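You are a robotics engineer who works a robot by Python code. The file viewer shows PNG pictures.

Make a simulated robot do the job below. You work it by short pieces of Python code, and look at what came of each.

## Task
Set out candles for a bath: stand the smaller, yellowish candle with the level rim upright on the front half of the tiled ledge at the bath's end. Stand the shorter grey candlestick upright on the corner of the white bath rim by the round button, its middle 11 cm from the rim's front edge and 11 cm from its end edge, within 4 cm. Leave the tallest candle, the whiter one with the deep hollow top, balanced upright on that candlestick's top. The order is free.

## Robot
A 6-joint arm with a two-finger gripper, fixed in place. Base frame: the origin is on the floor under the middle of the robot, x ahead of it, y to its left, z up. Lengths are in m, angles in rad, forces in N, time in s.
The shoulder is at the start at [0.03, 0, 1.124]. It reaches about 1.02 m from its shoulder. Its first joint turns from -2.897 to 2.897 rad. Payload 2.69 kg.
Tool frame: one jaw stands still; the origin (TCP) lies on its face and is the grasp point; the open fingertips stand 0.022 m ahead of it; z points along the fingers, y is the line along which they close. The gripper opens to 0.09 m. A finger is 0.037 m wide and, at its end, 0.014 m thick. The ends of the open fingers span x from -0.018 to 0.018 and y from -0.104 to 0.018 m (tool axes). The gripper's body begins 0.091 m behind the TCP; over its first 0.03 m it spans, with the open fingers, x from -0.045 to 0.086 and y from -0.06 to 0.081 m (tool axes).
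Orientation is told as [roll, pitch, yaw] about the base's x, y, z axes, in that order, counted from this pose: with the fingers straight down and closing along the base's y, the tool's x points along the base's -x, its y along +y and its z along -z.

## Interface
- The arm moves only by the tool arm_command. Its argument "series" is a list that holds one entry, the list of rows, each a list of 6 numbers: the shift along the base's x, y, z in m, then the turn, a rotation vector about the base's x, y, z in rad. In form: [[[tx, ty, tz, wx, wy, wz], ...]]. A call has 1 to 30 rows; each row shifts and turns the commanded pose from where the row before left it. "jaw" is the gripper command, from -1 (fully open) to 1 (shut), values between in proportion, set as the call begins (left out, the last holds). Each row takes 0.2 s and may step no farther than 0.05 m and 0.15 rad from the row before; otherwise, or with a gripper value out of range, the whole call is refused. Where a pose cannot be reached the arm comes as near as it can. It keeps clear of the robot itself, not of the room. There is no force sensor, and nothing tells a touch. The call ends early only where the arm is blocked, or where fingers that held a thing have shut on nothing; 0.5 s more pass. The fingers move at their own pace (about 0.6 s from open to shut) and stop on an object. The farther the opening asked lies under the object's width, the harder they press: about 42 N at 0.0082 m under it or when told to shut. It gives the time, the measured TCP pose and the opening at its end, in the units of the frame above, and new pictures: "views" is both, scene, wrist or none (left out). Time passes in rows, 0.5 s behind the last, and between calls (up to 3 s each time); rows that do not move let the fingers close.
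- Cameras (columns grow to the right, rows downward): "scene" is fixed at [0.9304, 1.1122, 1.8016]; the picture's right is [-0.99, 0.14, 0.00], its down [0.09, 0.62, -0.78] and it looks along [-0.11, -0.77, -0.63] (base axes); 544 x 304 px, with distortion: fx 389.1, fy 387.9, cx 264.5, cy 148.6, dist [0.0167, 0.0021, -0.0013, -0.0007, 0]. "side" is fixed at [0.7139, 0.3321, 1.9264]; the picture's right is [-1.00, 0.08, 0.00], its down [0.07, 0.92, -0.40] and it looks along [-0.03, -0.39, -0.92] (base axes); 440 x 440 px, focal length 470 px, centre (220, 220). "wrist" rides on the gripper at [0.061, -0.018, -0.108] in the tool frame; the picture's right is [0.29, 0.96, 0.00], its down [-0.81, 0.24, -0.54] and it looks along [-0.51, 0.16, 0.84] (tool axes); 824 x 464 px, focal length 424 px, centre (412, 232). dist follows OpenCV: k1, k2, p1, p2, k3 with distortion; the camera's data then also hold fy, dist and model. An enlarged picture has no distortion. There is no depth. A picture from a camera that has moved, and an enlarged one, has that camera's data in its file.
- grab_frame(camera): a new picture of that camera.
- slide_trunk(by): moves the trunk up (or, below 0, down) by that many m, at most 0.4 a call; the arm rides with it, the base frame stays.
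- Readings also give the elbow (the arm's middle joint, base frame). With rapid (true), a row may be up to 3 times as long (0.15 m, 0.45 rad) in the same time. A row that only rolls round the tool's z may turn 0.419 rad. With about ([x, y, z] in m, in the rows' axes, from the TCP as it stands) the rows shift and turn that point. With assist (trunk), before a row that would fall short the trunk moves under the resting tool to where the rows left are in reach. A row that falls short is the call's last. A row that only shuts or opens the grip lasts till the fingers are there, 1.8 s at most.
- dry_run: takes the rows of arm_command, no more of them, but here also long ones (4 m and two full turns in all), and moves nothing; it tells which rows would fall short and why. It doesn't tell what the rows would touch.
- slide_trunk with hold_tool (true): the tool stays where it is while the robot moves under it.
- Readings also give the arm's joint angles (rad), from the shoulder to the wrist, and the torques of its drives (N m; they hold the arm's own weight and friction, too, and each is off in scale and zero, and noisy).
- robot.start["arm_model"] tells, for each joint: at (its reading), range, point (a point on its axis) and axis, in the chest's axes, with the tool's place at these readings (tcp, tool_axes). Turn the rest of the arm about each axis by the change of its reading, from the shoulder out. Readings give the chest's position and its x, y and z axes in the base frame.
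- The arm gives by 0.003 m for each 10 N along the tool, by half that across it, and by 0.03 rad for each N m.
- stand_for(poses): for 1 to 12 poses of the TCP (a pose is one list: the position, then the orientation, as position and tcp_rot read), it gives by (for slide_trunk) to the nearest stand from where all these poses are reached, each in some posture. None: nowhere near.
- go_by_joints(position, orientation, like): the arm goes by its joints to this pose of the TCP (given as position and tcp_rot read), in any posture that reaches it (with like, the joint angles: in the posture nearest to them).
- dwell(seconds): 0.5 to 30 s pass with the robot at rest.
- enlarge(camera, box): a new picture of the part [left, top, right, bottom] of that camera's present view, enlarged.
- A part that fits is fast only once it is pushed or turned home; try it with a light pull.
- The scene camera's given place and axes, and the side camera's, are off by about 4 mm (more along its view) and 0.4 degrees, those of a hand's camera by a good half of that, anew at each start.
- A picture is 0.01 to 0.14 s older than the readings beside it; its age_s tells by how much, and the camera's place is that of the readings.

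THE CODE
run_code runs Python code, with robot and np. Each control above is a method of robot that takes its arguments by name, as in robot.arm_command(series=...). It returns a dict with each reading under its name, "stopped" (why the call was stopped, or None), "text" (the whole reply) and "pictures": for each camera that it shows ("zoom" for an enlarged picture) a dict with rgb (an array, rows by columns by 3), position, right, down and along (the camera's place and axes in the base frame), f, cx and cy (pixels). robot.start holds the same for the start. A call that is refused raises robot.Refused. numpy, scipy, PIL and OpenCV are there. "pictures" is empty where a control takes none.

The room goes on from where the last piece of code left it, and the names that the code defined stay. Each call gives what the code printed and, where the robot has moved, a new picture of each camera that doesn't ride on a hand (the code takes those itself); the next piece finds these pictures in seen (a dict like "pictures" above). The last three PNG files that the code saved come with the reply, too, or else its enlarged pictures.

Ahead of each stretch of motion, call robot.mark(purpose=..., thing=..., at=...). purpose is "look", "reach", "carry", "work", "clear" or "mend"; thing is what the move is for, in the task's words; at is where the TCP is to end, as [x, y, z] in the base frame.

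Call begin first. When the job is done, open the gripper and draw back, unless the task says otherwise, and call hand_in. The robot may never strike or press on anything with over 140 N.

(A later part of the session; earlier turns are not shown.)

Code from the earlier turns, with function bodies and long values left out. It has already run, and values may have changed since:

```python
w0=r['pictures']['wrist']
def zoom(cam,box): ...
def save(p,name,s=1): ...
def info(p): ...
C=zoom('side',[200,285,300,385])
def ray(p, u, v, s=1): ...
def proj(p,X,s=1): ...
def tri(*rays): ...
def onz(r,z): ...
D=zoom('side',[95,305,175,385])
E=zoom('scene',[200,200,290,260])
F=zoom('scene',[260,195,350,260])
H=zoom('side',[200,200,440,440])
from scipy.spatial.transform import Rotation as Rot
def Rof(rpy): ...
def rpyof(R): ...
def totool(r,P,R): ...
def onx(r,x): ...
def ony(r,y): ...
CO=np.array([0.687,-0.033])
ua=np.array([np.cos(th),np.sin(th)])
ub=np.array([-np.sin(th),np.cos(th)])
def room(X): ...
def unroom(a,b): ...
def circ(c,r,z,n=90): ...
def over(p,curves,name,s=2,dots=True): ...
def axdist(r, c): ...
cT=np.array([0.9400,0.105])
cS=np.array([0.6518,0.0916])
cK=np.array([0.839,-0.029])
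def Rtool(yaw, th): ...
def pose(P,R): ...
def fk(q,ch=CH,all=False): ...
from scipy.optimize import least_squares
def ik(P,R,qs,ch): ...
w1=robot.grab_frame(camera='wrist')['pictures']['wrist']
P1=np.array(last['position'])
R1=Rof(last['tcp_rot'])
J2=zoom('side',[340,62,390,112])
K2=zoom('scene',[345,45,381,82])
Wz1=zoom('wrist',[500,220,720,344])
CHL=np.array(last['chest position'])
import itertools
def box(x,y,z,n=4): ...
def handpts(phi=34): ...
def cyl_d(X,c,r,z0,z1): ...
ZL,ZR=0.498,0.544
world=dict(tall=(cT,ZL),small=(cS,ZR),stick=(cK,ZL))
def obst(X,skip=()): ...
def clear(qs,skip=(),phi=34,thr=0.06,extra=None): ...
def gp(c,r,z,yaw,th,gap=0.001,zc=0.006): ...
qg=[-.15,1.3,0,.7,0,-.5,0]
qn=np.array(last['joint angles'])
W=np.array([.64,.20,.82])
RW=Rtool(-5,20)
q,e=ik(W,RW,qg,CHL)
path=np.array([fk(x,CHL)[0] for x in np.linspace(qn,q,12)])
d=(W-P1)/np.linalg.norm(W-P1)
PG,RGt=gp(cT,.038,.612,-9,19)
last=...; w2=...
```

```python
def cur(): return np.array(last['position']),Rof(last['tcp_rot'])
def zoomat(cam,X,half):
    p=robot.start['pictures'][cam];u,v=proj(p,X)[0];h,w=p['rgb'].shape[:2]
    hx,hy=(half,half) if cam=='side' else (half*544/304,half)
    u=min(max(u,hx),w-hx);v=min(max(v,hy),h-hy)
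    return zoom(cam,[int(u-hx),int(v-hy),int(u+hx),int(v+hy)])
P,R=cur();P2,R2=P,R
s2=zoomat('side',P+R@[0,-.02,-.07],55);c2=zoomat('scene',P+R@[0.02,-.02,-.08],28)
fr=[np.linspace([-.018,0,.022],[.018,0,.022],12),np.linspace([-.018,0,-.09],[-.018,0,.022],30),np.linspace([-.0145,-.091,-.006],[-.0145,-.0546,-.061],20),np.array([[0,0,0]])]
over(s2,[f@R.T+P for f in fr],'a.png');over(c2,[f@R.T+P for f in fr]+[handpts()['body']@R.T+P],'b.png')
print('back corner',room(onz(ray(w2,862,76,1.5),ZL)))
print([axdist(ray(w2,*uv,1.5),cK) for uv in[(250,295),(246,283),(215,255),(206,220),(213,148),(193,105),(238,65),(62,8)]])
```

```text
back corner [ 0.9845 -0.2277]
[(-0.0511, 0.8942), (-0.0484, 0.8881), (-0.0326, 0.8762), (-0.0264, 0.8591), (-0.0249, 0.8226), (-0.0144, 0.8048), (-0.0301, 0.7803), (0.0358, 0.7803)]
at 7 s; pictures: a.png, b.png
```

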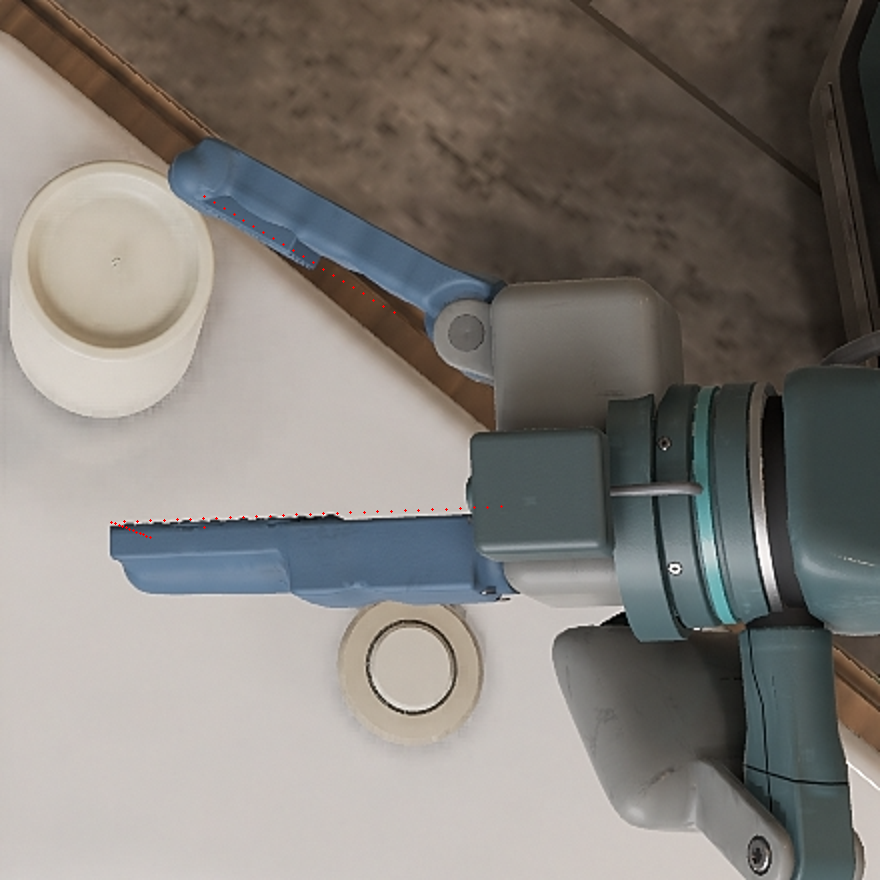

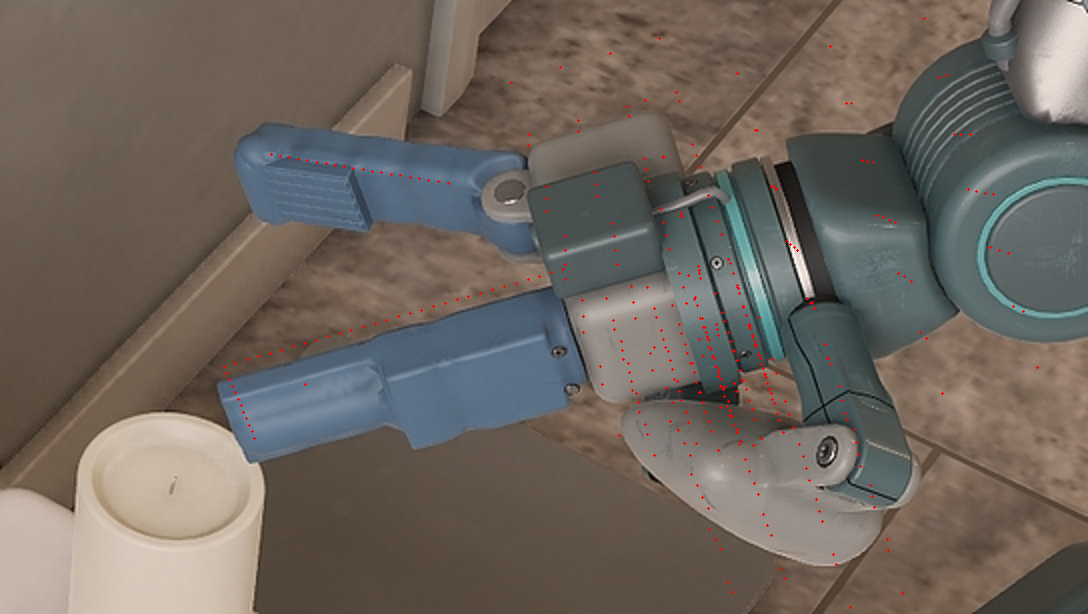

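```python
for uv,x in [((467,333),-.022),((208,200),-.0145),((292,247),-.0145),((314,268),.0135),((172,185),-.01),((111,527),-.018),((340,516),.0)]:
    print(uv,onx(totool(ray(s2,*uv,2),P,R),x))
def handpts(phi=34):
    fx=np.r_[box((-.018,.018),(0,.016),(-.09,.022),5),box((-.02,.02),(0,.022),(-.09,-.03),3)]
    s=np.linspace(0,1,8);mv=np.array([[x,-.047+(-.046)*k+o*-.86,-.08+.08*k+o*-.5] for x in(-.018,0,.018) for k in s for o in(0,.016)])
    d=np.radians(34-phi);pv=np.array([-.049,-.082]);c,sn=np.cos(d),np.sin(d)
    mv[:,1:]=(mv[:,1:]-pv)@np.array([[c,sn],[-sn,c]]).T+pv
    body=np.r_[box((-.045,.03),(-.06,.03),(-.14,-.091)),box((.045,.078),(-.042,.0),(-.14,-.098)),box((.06,.09),(-.045,-.005),(-.14,-.118)),box((-.005,.075),(.03,.09),(-.16,-.11)),box((-.005,.05),(.08,.115),(-.175,-.135)),box((-.04,.04),(-.04,.04),(-.22,-.13))]
    return dict(fix=fx,mov=mv,body=body)
from scipy.interpolate import PchipInterpolator
def plan(wps,vmax=0.04,wmax=0.11,vend=0.012,start=None,acc=0.012):
    P,R=start or cmd
    Ps=np.array([P]+[w[0] for w in wps]);rv=np.array([np.zeros(3)]+[Rot.from_matrix(w[1]@R.T).as_rotvec() for w in wps])
    seg=np.maximum(np.linalg.norm(np.diff(Ps,axis=0),axis=1),np.linalg.norm(np.diff(rv,axis=0),axis=1)*vmax/wmax)
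    s=np.r_[0,np.cumsum(seg)];f=PchipInterpolator(s,np.c_[Ps,rv])
    ss=np.linspace(0,s[-1],600);Y=f(ss);dY=np.diff(Y,axis=0)
    L=np.r_[0,np.cumsum(np.maximum(np.linalg.norm(dY[:,:3],axis=1),np.linalg.norm(dY[:,3:],axis=1)*vmax/wmax))]
    for n in range(1,80):
        i=np.arange(n);v=np.minimum(np.minimum(0.012+acc*i,vend+acc*0.7*(n-1-i)),vmax)
        if v.sum()>=L[-1]: break
    Y=f(np.interp(np.r_[0,np.cumsum(v)]/v.sum()*L[-1],L,ss))
    poses=[(y[:3],Rot.from_rotvec(y[3:]).as_matrix()@R) for y in Y]
    rows=[[float(x) for x in np.r_[b[0]-a[0],Rot.from_matrix(b[1]@a[1].T).as_rotvec()]] for a,b in zip(poses,poses[1:])]
    return rows,poses
def check(rows,poses,dry=True,**k):
    q=np.array(last['joint angles']);qs=[];em=0
    for p,r in poses: q,e=ik(p,r,q,CHL);qs.append(q);em=max(em,e)
    qs=np.array(qs);print(len(rows),'rows; ikerr',round(em,4),'qend',qs[-1].round(2),'maxdq',np.abs(np.diff(qs,axis=0)).max(0).round(2),'q5',qs[:,5].min().round(2),qs[:,5].max().round(2))
    print(clear(qs,**k))
    if dry: print(robot.dry_run(series=[rows])['text'])
def go(rows,poses,**k):
    global last,cmd
    last=robot.arm_command(series=[rows],**k);cmd=poses[-1];print(last['text']);print('stopped:',last['stopped'],'err',np.array(last['position'])-cmd[0],Rot.from_matrix(Rof(last['tcp_rot'])@cmd[1].T).as_rotvec())
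cmd=(W,RW)
PG,RGt=gp(cT,.038,.612,-9,19,gap=0.004)
fw=np.array([np.cos(np.radians(-9)),np.sin(np.radians(-9)),0])
pre=PG-fw*.05+[0,0,.04]
rows,poses=plan([(np.array([.78,.20,.745]),RGt),(pre,RGt)]);check(rows,poses)
r2,p2=plan([(PG,RGt)],start=(pre,RGt));check(r2,p2,dry=False)
```

```text
(467, 333) [-0.022  -0.0465 -0.0833]
(208, 200) [-0.0145 -0.0899 -0.0069]
(292, 247) [-0.0145 -0.0748 -0.0317]
(314, 268) [ 0.0135 -0.0739 -0.0305]
(172, 185) [-0.01   -0.096   0.0054]
(111, 527) [-0.018   0.0013  0.0223]
(340, 516) [ 0.     -0.0016 -0.0396]
11 rows; ikerr 0.0 qend [-0.29  1.32  0.    1.14  0.72 -0.66 -0.45] maxdq [0.03 0.08 0.   0.12 0.02 0.04 0.03] q5 -0.93 -0.66
{('fix', 'tall'): (0.015, 11), ('mov', 'tall'): (0.037, 11), ('mov', 'stick'): (0.051, 11), ('body', 'small'): (0.035, 11), ('wrist', 'small'): (0.039, 11), ('fore', 'small'): (0.052, 11)}
every row is in reach
4 rows; ikerr 0.0 qend [-0.26  1.54  0.    0.75  0.86 -0.53 -0.64] maxdq [0.01 0.07 0.   0.12 0.05 0.04 0.06] q5 -0.66 -0.53
{('fix', 'tall'): (0.004, 2), ('mov', 'tall'): (0.005, 4), ('mov', 'stick'): (0.051, 0), ('body', 'tall'): (0.049, 4), ('body', 'small'): (0.032, 1), ('body', 'rim'): (0.021, 4), ('wrist', 'small'): (0.027, 3), ('fore', 'small'): (0.036, 4)}
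at 7 s; pictures: scene, side
```

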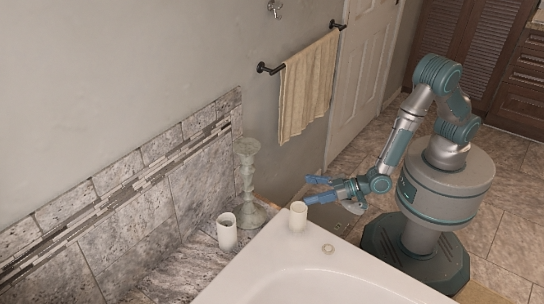

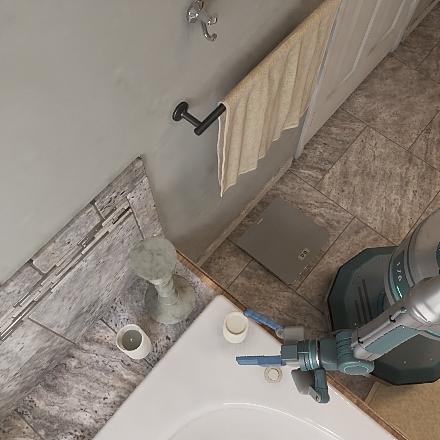

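```python
robot.mark(purpose='reach',thing='tallest candle',at=[float(x) for x in PG])
go(rows,poses,jaw=-1,views='wrist')
w3=last['pictures']['wrist']
def cylc(c,r,z0,z1): return [circ(c,r,z0),circ(c,r,z1)]
P,R=cur()
s3=zoomat('side',P+R@[0,-.02,-.04],50);c3=zoomat('scene',P+R@[0.04,-.02,-.08],32)
cv=[f@R.T+P for f in fr]+cylc(cT,.038,ZL,.647)
over(s3,cv,'a.png');over(c3,cv,'b.png');over(w3,cylc(cT,.038,.6,.647),'c.png',1.5)
```

```text
t: 9.5
position: [0.891, 0.1549, 0.6523]
tcp_rot: [-0.001, -1.236, -0.16]
grip_width: 0.0901
joint angles: [-0.29, 1.304, 0.0, 1.173, 0.717, -0.674, -0.442]
joint torques: [-0.5, -49.57, 0.03, -8.42, -0.73, -1.43, -0.02]
elbow: [0.4185, 0.1138, 1.0072]
joints allow a turn about the tool's z of: [3.316, -2.443]
trunk travel left (down, up): [-0.005, 0.535]
chest position: [0.004, 0.0007, 0.9349]
chest axes: [[1.0, 0.0, -0.0042], [0.0, 1.0, -0.001], [0.0042, 0.001, 1.0]]
stopped: None err [-0.0006 -0.0003  0.0003] [ 0.0002  0.0032 -0.0039]
at 9 s; pictures: scene, side, a.png, b.png, c.png
```

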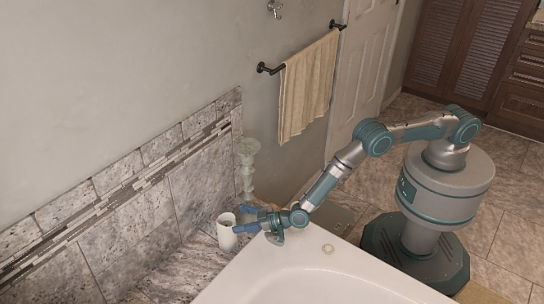

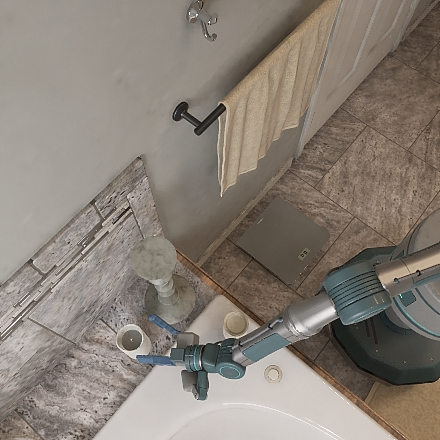

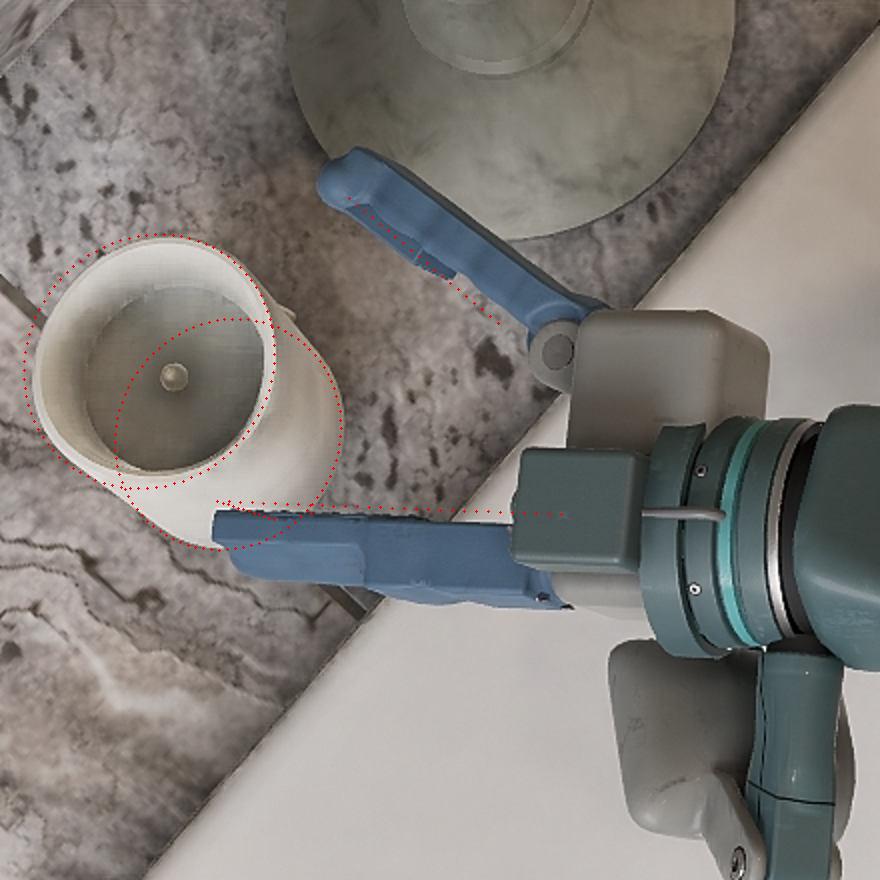

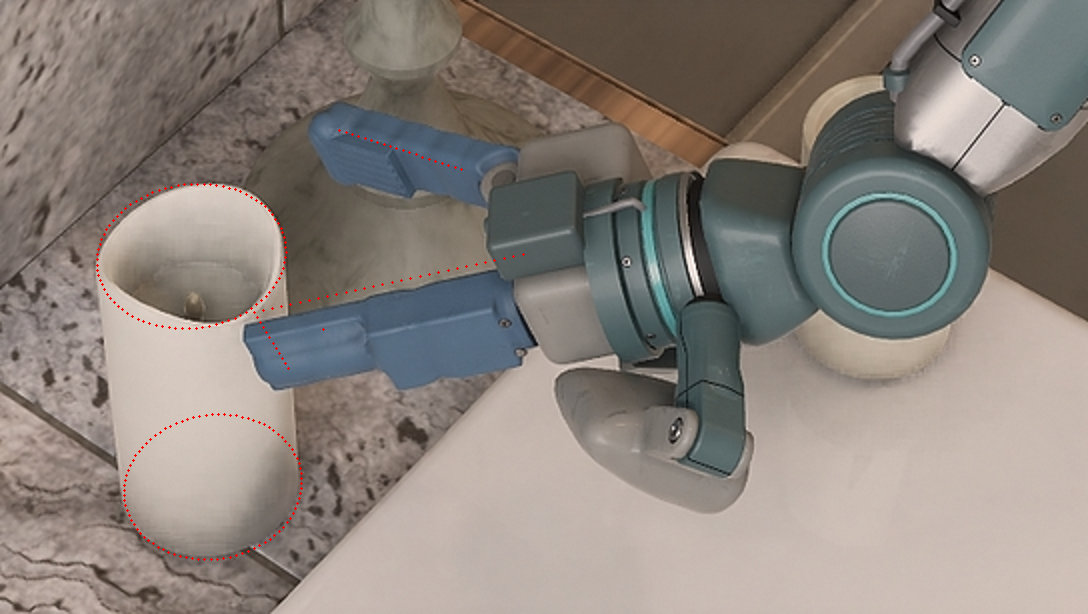

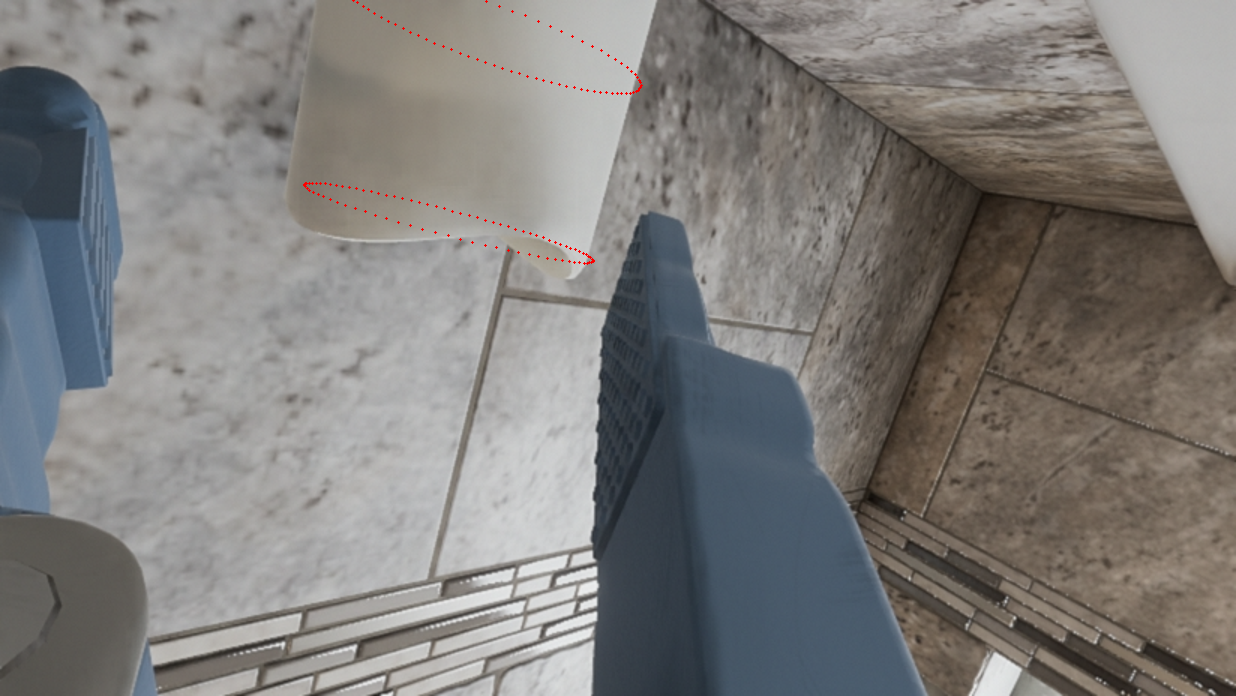

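```python
def fitcyl(p,left,right,s,r,c0):
    def f(c): 
        return [abs(axd(ray(p,*uv,s),c))-r for uv in left+right]
    z=least_squares(f,c0);return z.x,z.fun
def axd(r,c):
    o,d=r;h=d[:2]/np.linalg.norm(d[:2]);v=np.array(c[:2])-o[:2];return h[0]*v[1]-h[1]*v[0]
for rr in(.0375,.038,.0385): print(fitcyl(w3,[(313,20),(289,180)],[(655,5),(595,236)],1.5,rr,cT))
X,e=tri(ray(s3,703,470,2),ray(c3,690,185,2));X2,e2=tri(ray(s3,695,589,2),ray(c3,626,262,2));print(R.T@(X2-P),e2)
X2,e2=tri(ray(s2,675,568,2),ray(c2,716,264,2));print(R2.T@(X2-P2),e2)
X,e=tri(ray(s3,215,511,2),ray(c3,245,326,2));print(R.T@(X-P),e, X-(P+R@[-.018,0.001,.022]))
X,e=tri(ray(s2,111,527,2),ray(c2,218,382,2));print(R2.T@(X-P2),e, X-(P2+R2@[-.018,0.001,.022]))
```

```text
(array([0.9326, 0.1044]), array([ 0.0003, -0.0003, -0.0003,  0.0003]))
(array([0.9349, 0.1037]), array([ 0.0003, -0.0003, -0.0004,  0.0003]))
(array([0.9371, 0.103 ]), array([ 0.0003, -0.0003, -0.0004,  0.0004]))
[-0.0228  0.0192 -0.1348] [0.0011, 0.0011]
[-0.0204  0.0178 -0.1361] [0.0004, 0.0004]
[-0.0131  0.0019  0.0266] [0.0011, 0.0011] [ 0.0028  0.0005 -0.0062]
[-0.012   0.0003  0.025 ] [0.0007, 0.0007] [ 0.0007 -0.0008 -0.0066]
at 9 s; pictures: none, as the robot has not moved
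```

```python
cT=np.array([0.9375,0.103]);ZL,ZR=0.502,0.548
world=dict(tall=(cT,ZL),small=(cS,ZR),stick=(cK,ZL))
PG,RGt=gp(cT,.038,.615,-9,19,gap=0.001,zc=0.005)
Pm,_=gp(cT,.038,.615,-9,19,gap=0.004,zc=0.005)
rows,poses=plan([(Pm-fw*.012+[0,0,.009],RGt),(PG,RGt)],vend=0.006);check(rows,poses)
robot.mark(purpose='reach',thing='tallest candle',at=[float(x) for x in PG])
go(rows,poses,views='wrist');w4=last['pictures']['wrist']
def look(extra=[],h=50):
    P,R=cur()
    s=zoomat('side',P+R@[0,-.02,-.04],h);c=zoomat('scene',P+R@[0.04,-.02,-.05],h*.64)
    over(s,extra,'a.png');over(c,extra,'b.png');return s,c
s4,c4=look();over(w4,cylc(cT,.038,.6,.647),'c.png',1.5)
```

```text
5 rows; ikerr 0.0 qend [-0.25  1.52  0.    0.79  0.83 -0.54 -0.61] maxdq [0.01 0.06 0.   0.1  0.03 0.04 0.05] q5 -0.66 -0.54
{('fix', 'tall'): (0.001, 5), ('mov', 'tall'): (0.008, 5), ('mov', 'stick'): (0.051, 0), ('body', 'tall'): (0.047, 5), ('body', 'small'): (0.031, 1), ('body', 'rim'): (0.02, 5), ('wrist', 'small'): (0.023, 5), ('fore', 'small'): (0.032, 5)}
every row is in reach
t: 10.8
position: [0.9404, 0.1424, 0.6142]
tcp_rot: [-0.001, -1.235, -0.16]
grip_width: 0.0901
joint angles: [-0.253, 1.497, 0.0, 0.831, 0.812, -0.548, -0.59]
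joint torques: [0.97, -50.0, 0.21, -8.85, -0.56, -1.3, 0.0]
elbow: [0.4245, 0.1029, 0.9254]
joints allow a turn about the tool's z of: [3.491, -2.269]
trunk travel left (down, up): [-0.005, 0.535]
chest position: [0.004, 0.0007, 0.9349]
chest axes: [[1.0, 0.0001, -0.0043], [-0.0001, 1.0, -0.001], [0.0043, 0.001, 1.0]]
stopped: None err [ 0.0015  0.0001 -0.0008] [ 0.0003  0.0042 -0.0039]
at 11 s; pictures: scene, side, a.png, b.png, c.png
```

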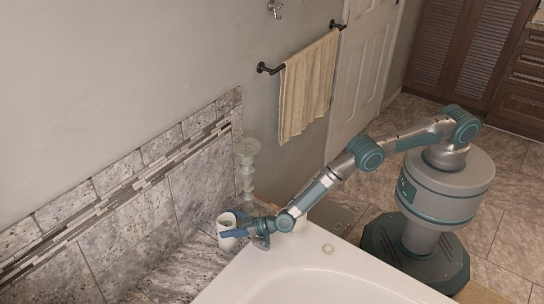

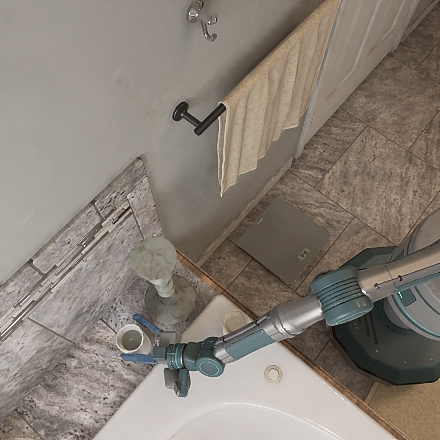

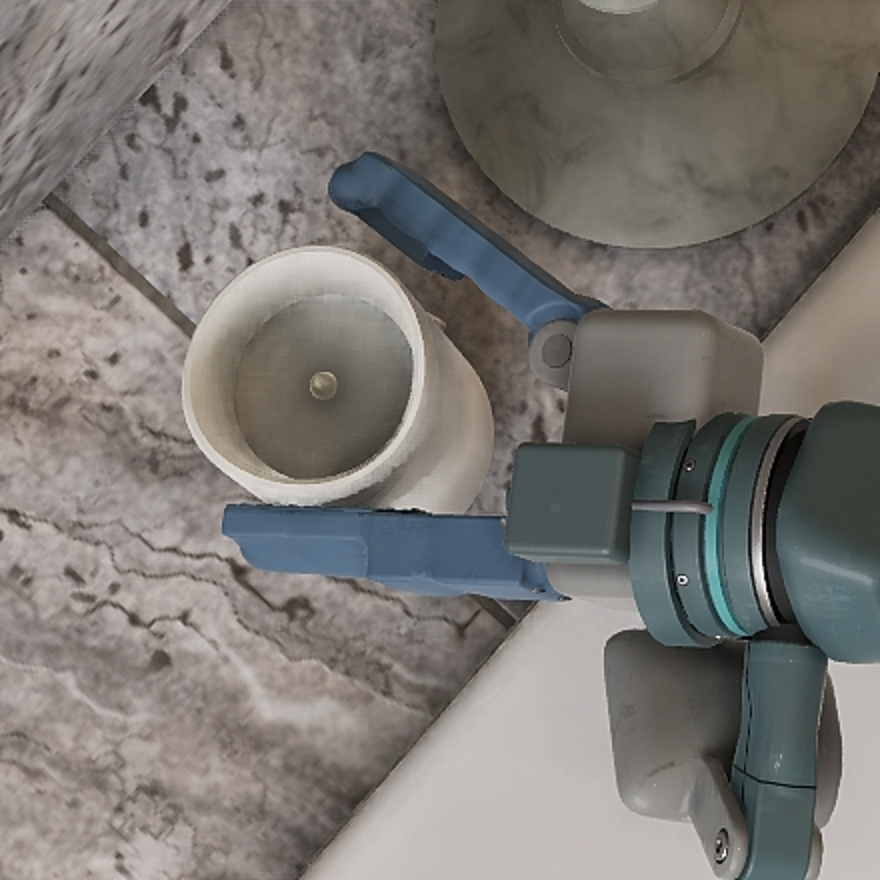

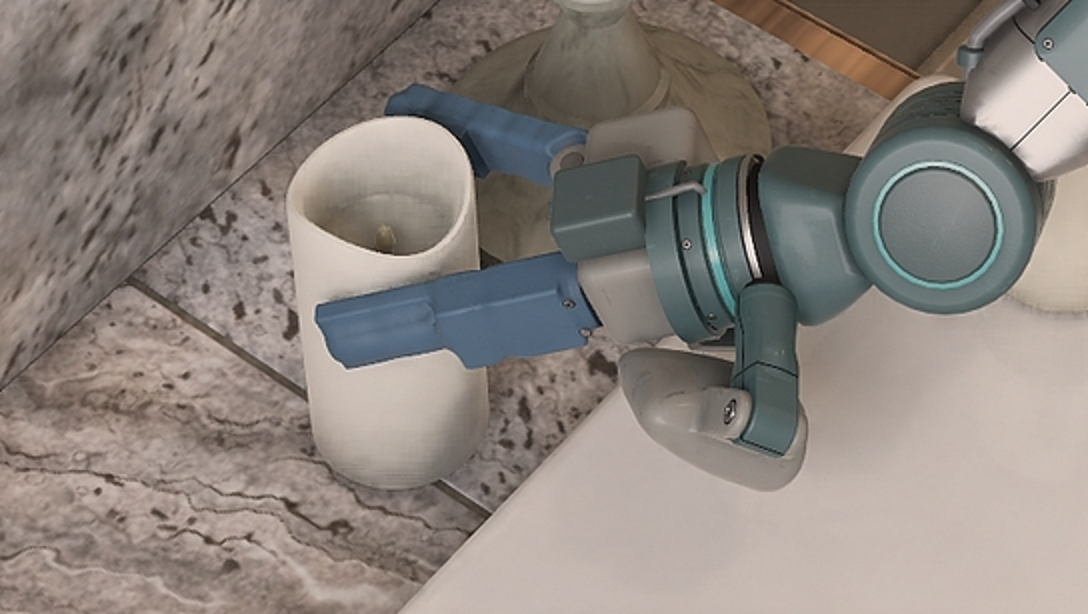

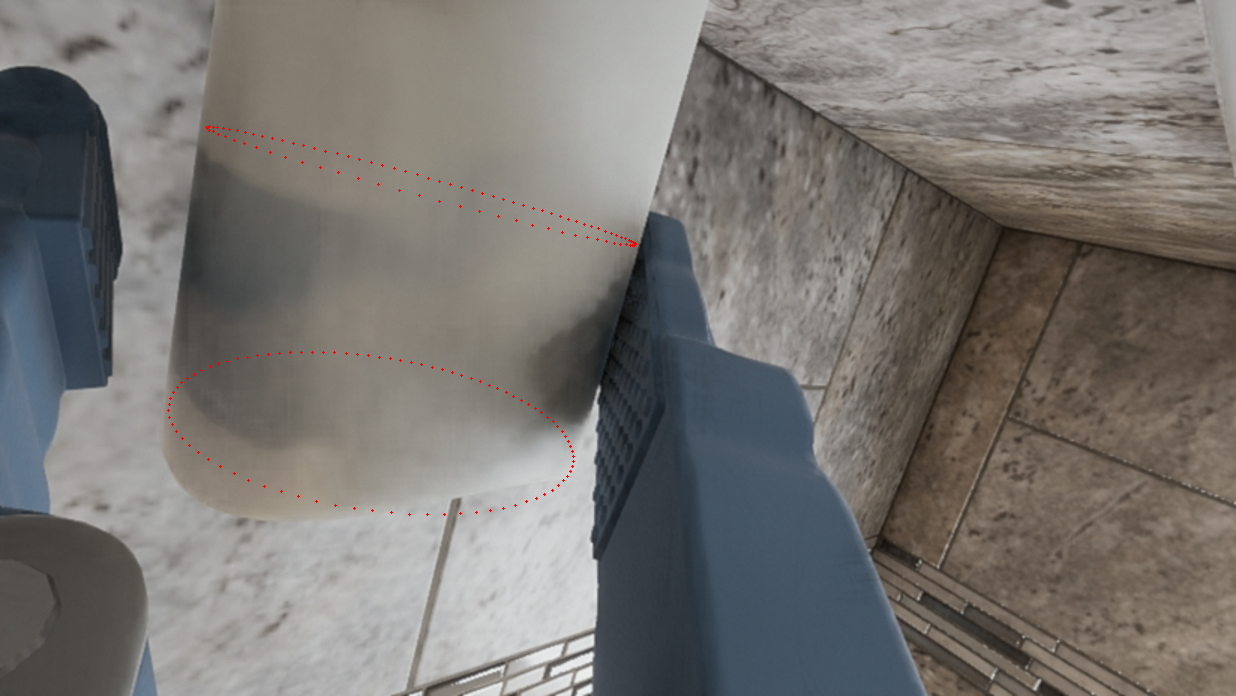

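```python
def jw(w): return float(1-2*w/0.09)
def grip(w,n=1,**k):
    global last
    last=robot.arm_command(series=[[[0]*6]*n],jaw=jw(w),**k);print(last['text'],last['stopped'])
grip(0.075,views='wrist');w5=last['pictures']['wrist'];PgT,RgT=cur()
s5,c5=look();over(w5,cylc(cT,.038,.6,.647),'c.png',1.5)
```

```text
t: 11.7
position: [0.9379, 0.1409, 0.6146]
tcp_rot: [-0.003, -1.241, -0.157]
grip_width: 0.0799
joint angles: [-0.253, 1.501, 0.0, 0.829, 0.806, -0.553, -0.585]
joint torques: [-0.32, -50.86, 0.13, -9.1, -0.52, -1.08, -0.12]
elbow: [0.4236, 0.1037, 0.9239]
joints allow a turn about the tool's z of: [3.491, -2.269]
trunk travel left (down, up): [-0.005, 0.535]
chest position: [0.004, 0.0006, 0.9349]
chest axes: [[1.0, -0.0001, -0.0043], [0.0001, 1.0, -0.0009], [0.0043, 0.0009, 1.0]] None
at 12 s; pictures: scene, side, a.png, b.png, c.png
```

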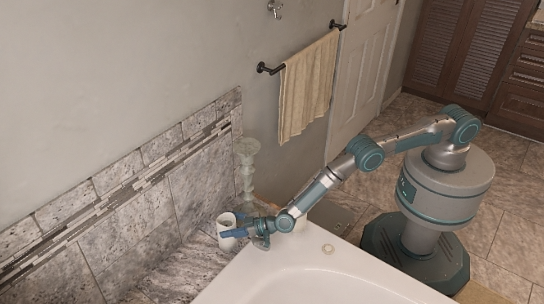

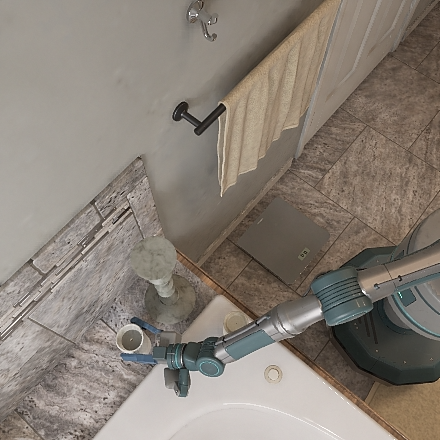

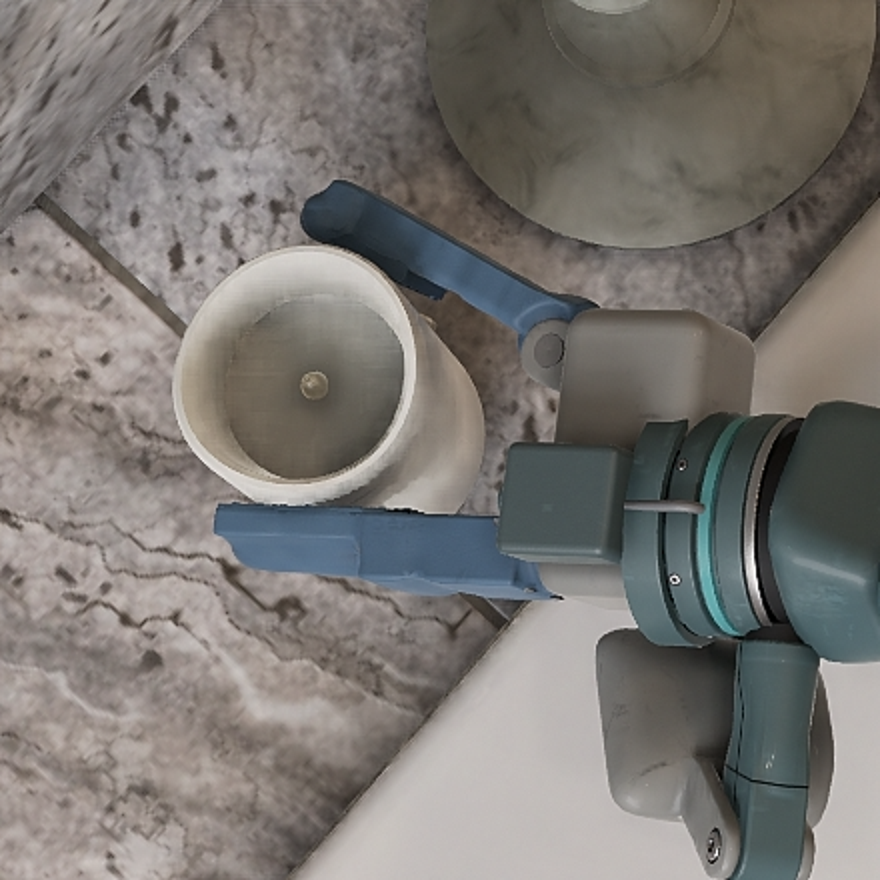

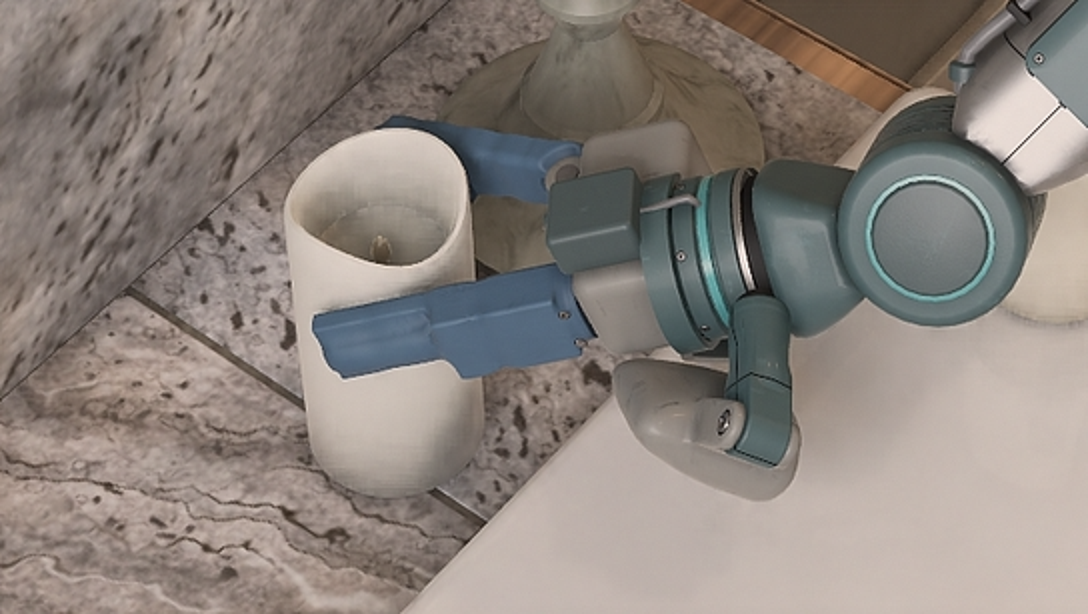

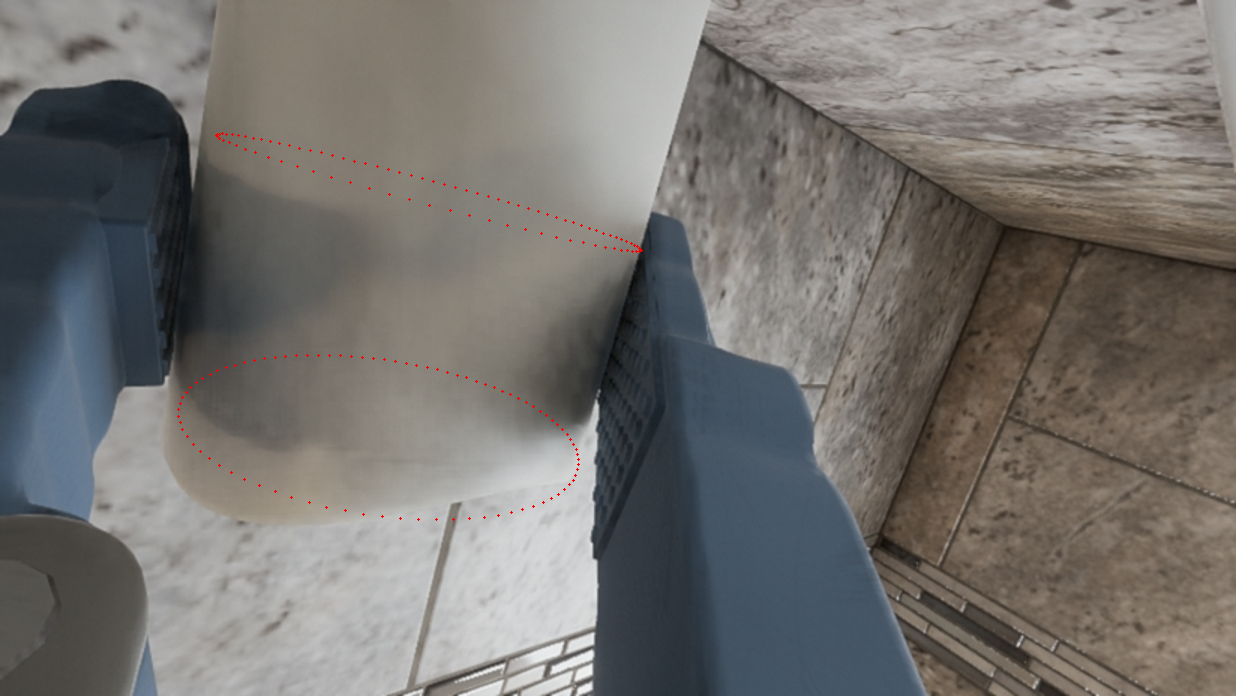

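```python
def heldpts(c,r,z0,z1,P,R): return (np.r_[circ(c,r,z0,16),circ(c,r,z1,16),circ(c,r,(z0+z1)/2,16)]-P)@R
def place(Pg,Rg,c0,z0,c1,z1,dyaw):
    Rz=Rot.from_euler('z',dyaw,degrees=True).as_matrix()
    return np.r_[c1,z1]+Rz@(Pg-np.r_[c0,z0]),Rz@Rg
cP=unroom(.062,.378);print(cP)
hT=heldpts(cT,.038,ZL,ZL+.155,PG,RGt)
PP,RP=place(PG,RGt,cT,ZL,cP,ZR,45);print(PP)
over(H,[circ(cP,.038,.544)],'h.png')
up=PG+[-.006,.004,.085]
rows,poses=plan([(up,RGt)],vend=.02);check(rows,poses,skip=('tall',),extra=hT,phi=28)
robot.mark(purpose='carry',thing='tallest candle',at=[float(x) for x in PP])
go(rows,poses,views='wrist');w6=last['pictures']['wrist']
s6,c6=look();save(np.abs(w6['rgb'].astype(int)//2+w5['rgb']//2).astype(np.uint8),'c.png',1.5)
over(H,[circ(cP,.038,.544)],'a.png')
```

```text
[0.4619 0.277 ]
[0.4352 0.3057 0.661 ]
5 rows; ikerr 0.0 qend [-0.26  1.31  0.    1.    0.84 -0.54 -0.62] maxdq [0.   0.06 0.   0.06 0.01 0.   0.01] q5 -0.54 -0.54
{('body', 'small'): (0.043, 1), ('body', 'rim'): (0.02, 0), ('held', 'stick'): (0.049, 2), ('held', 'rim'): (0.041, 3), ('held', 'ledge'): (0.0, 0), ('wrist', 'small'): (0.023, 0), ('fore', 'small'): (0.032, 0)}
every row is in reach
t: 13.4
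position: [0.9332, 0.1466, 0.6996]
tcp_rot: [-0.011, -1.238, -0.151]
grip_width: 0.0752
joint angles: [-0.264, 1.297, 0.0, 1.025, 0.834, -0.552, -0.613]
joint torques: [-0.47, -50.64, 0.06, -9.37, -0.58, -1.09, -0.11]
elbow: [0.4159, 0.1052, 1.0086]
joints allow a turn about the tool's z of: [3.491, -2.269]
trunk travel left (down, up): [-0.005, 0.535]
chest position: [0.004, 0.0006, 0.9349]
chest axes: [[1.0, 0.0, -0.0043], [0.0, 1.0, -0.001], [0.0043, 0.001, 1.0]]
stopped in row 5: the held thing left the tool; the commanded pose is now the measured one
stopped: stopped in row 5: the held thing left the tool; the commanded pose is now the measured one err [ 0.0003  0.0003 -0.0004] [-0.0034  0.0017 -0.0043]
at 13 s; pictures: scene, side, b.png, c.png, a.png
```

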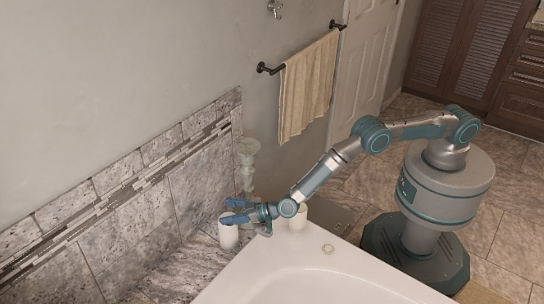

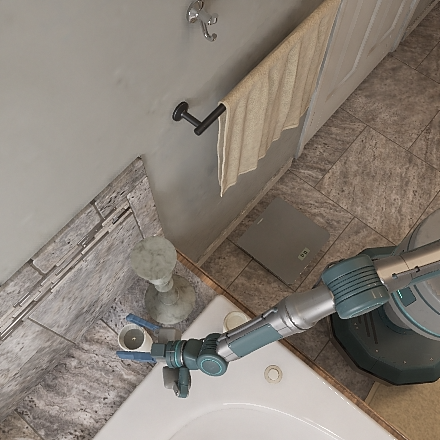

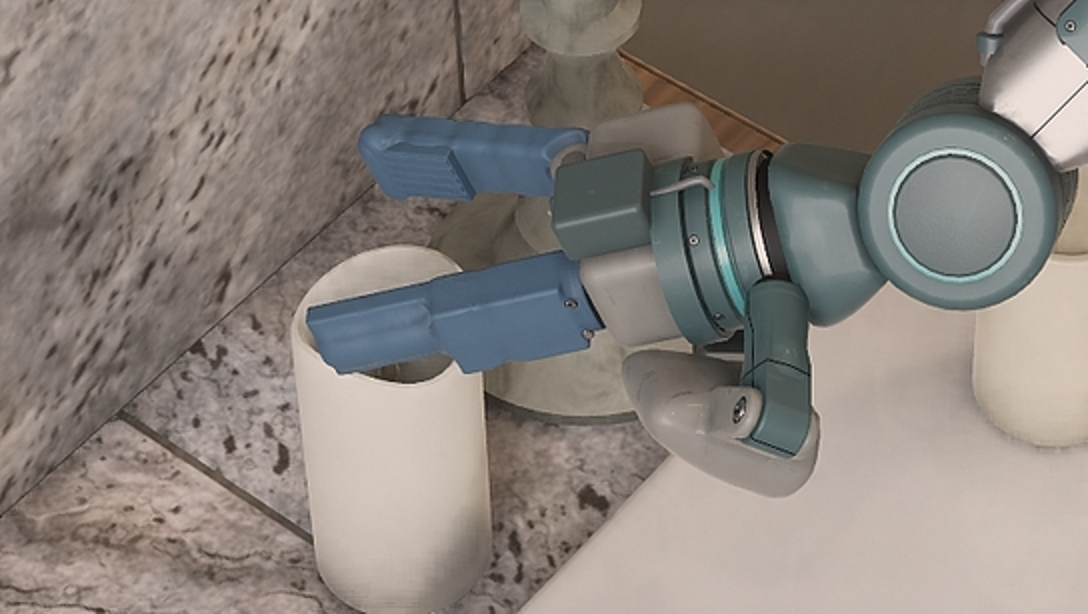

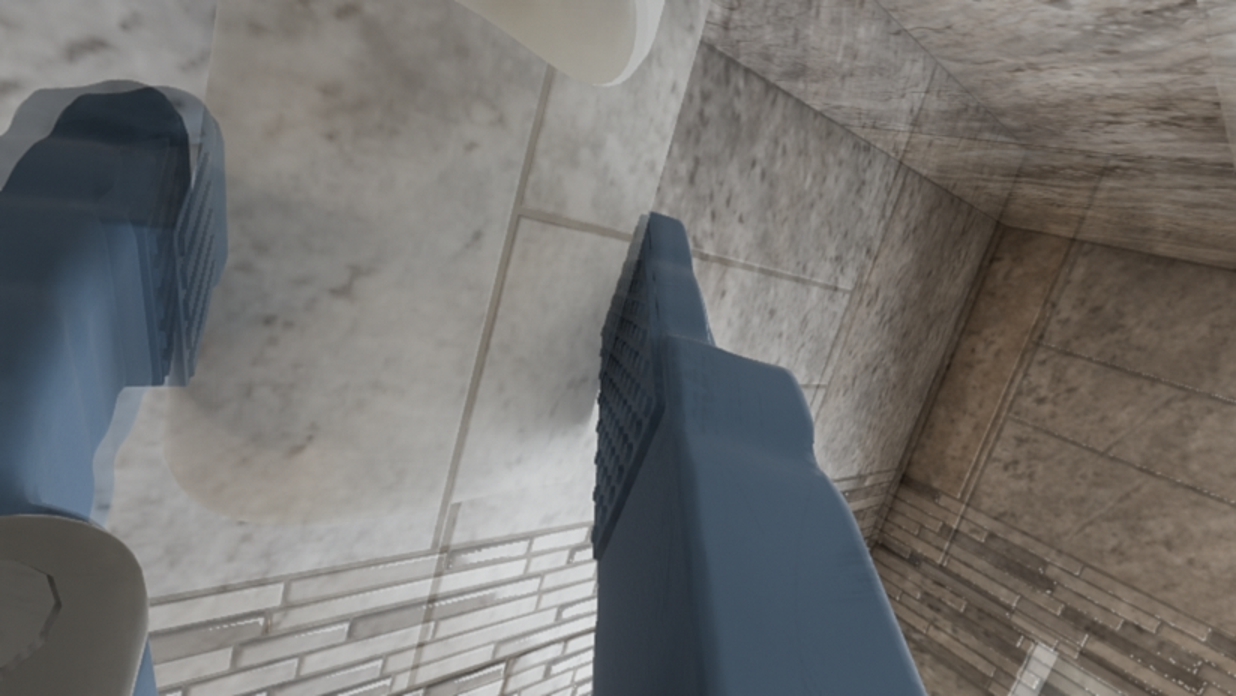

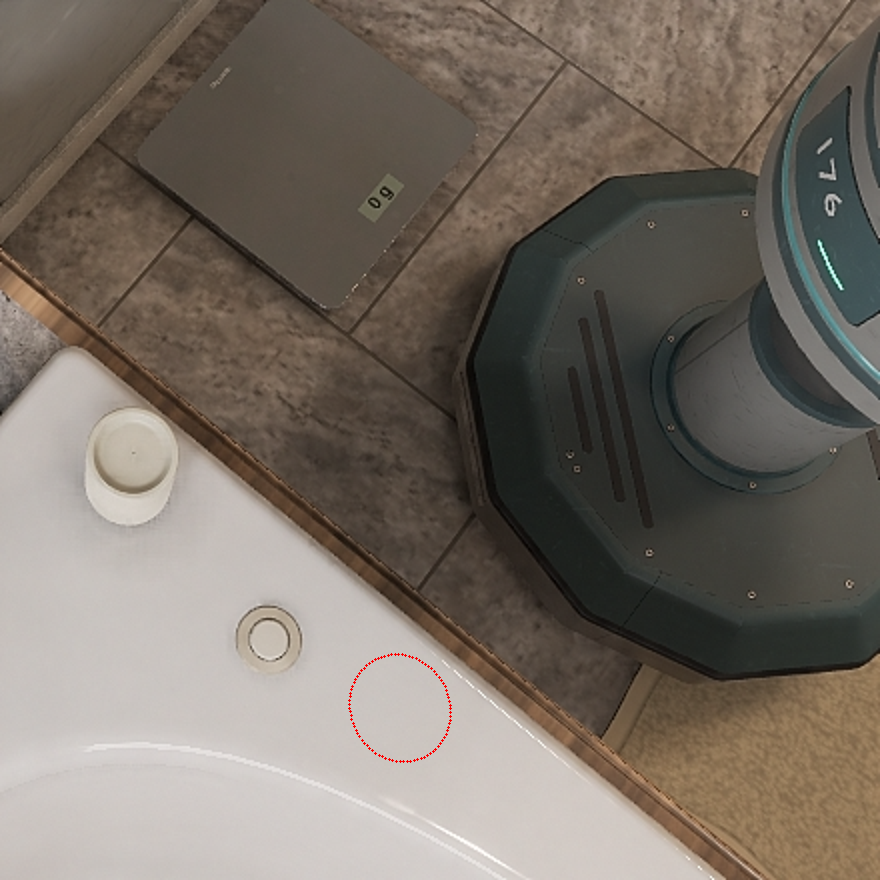

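```python
D2=zoom('side',[95,305,175,385]); E2=zoom('scene',[200,200,290,260])
save(np.hstack([D['rgb'],D2['rgb']]),'a.png',1.8);save((E['rgb']//2+E2['rgb']//2),'b.png',2.5)
save(np.vstack([w4['rgb'][:,:500],w5['rgb'][:,:500]]),'c.png',1.5)
```

```text
at 13 s; pictures: a.png, b.png, c.png
```

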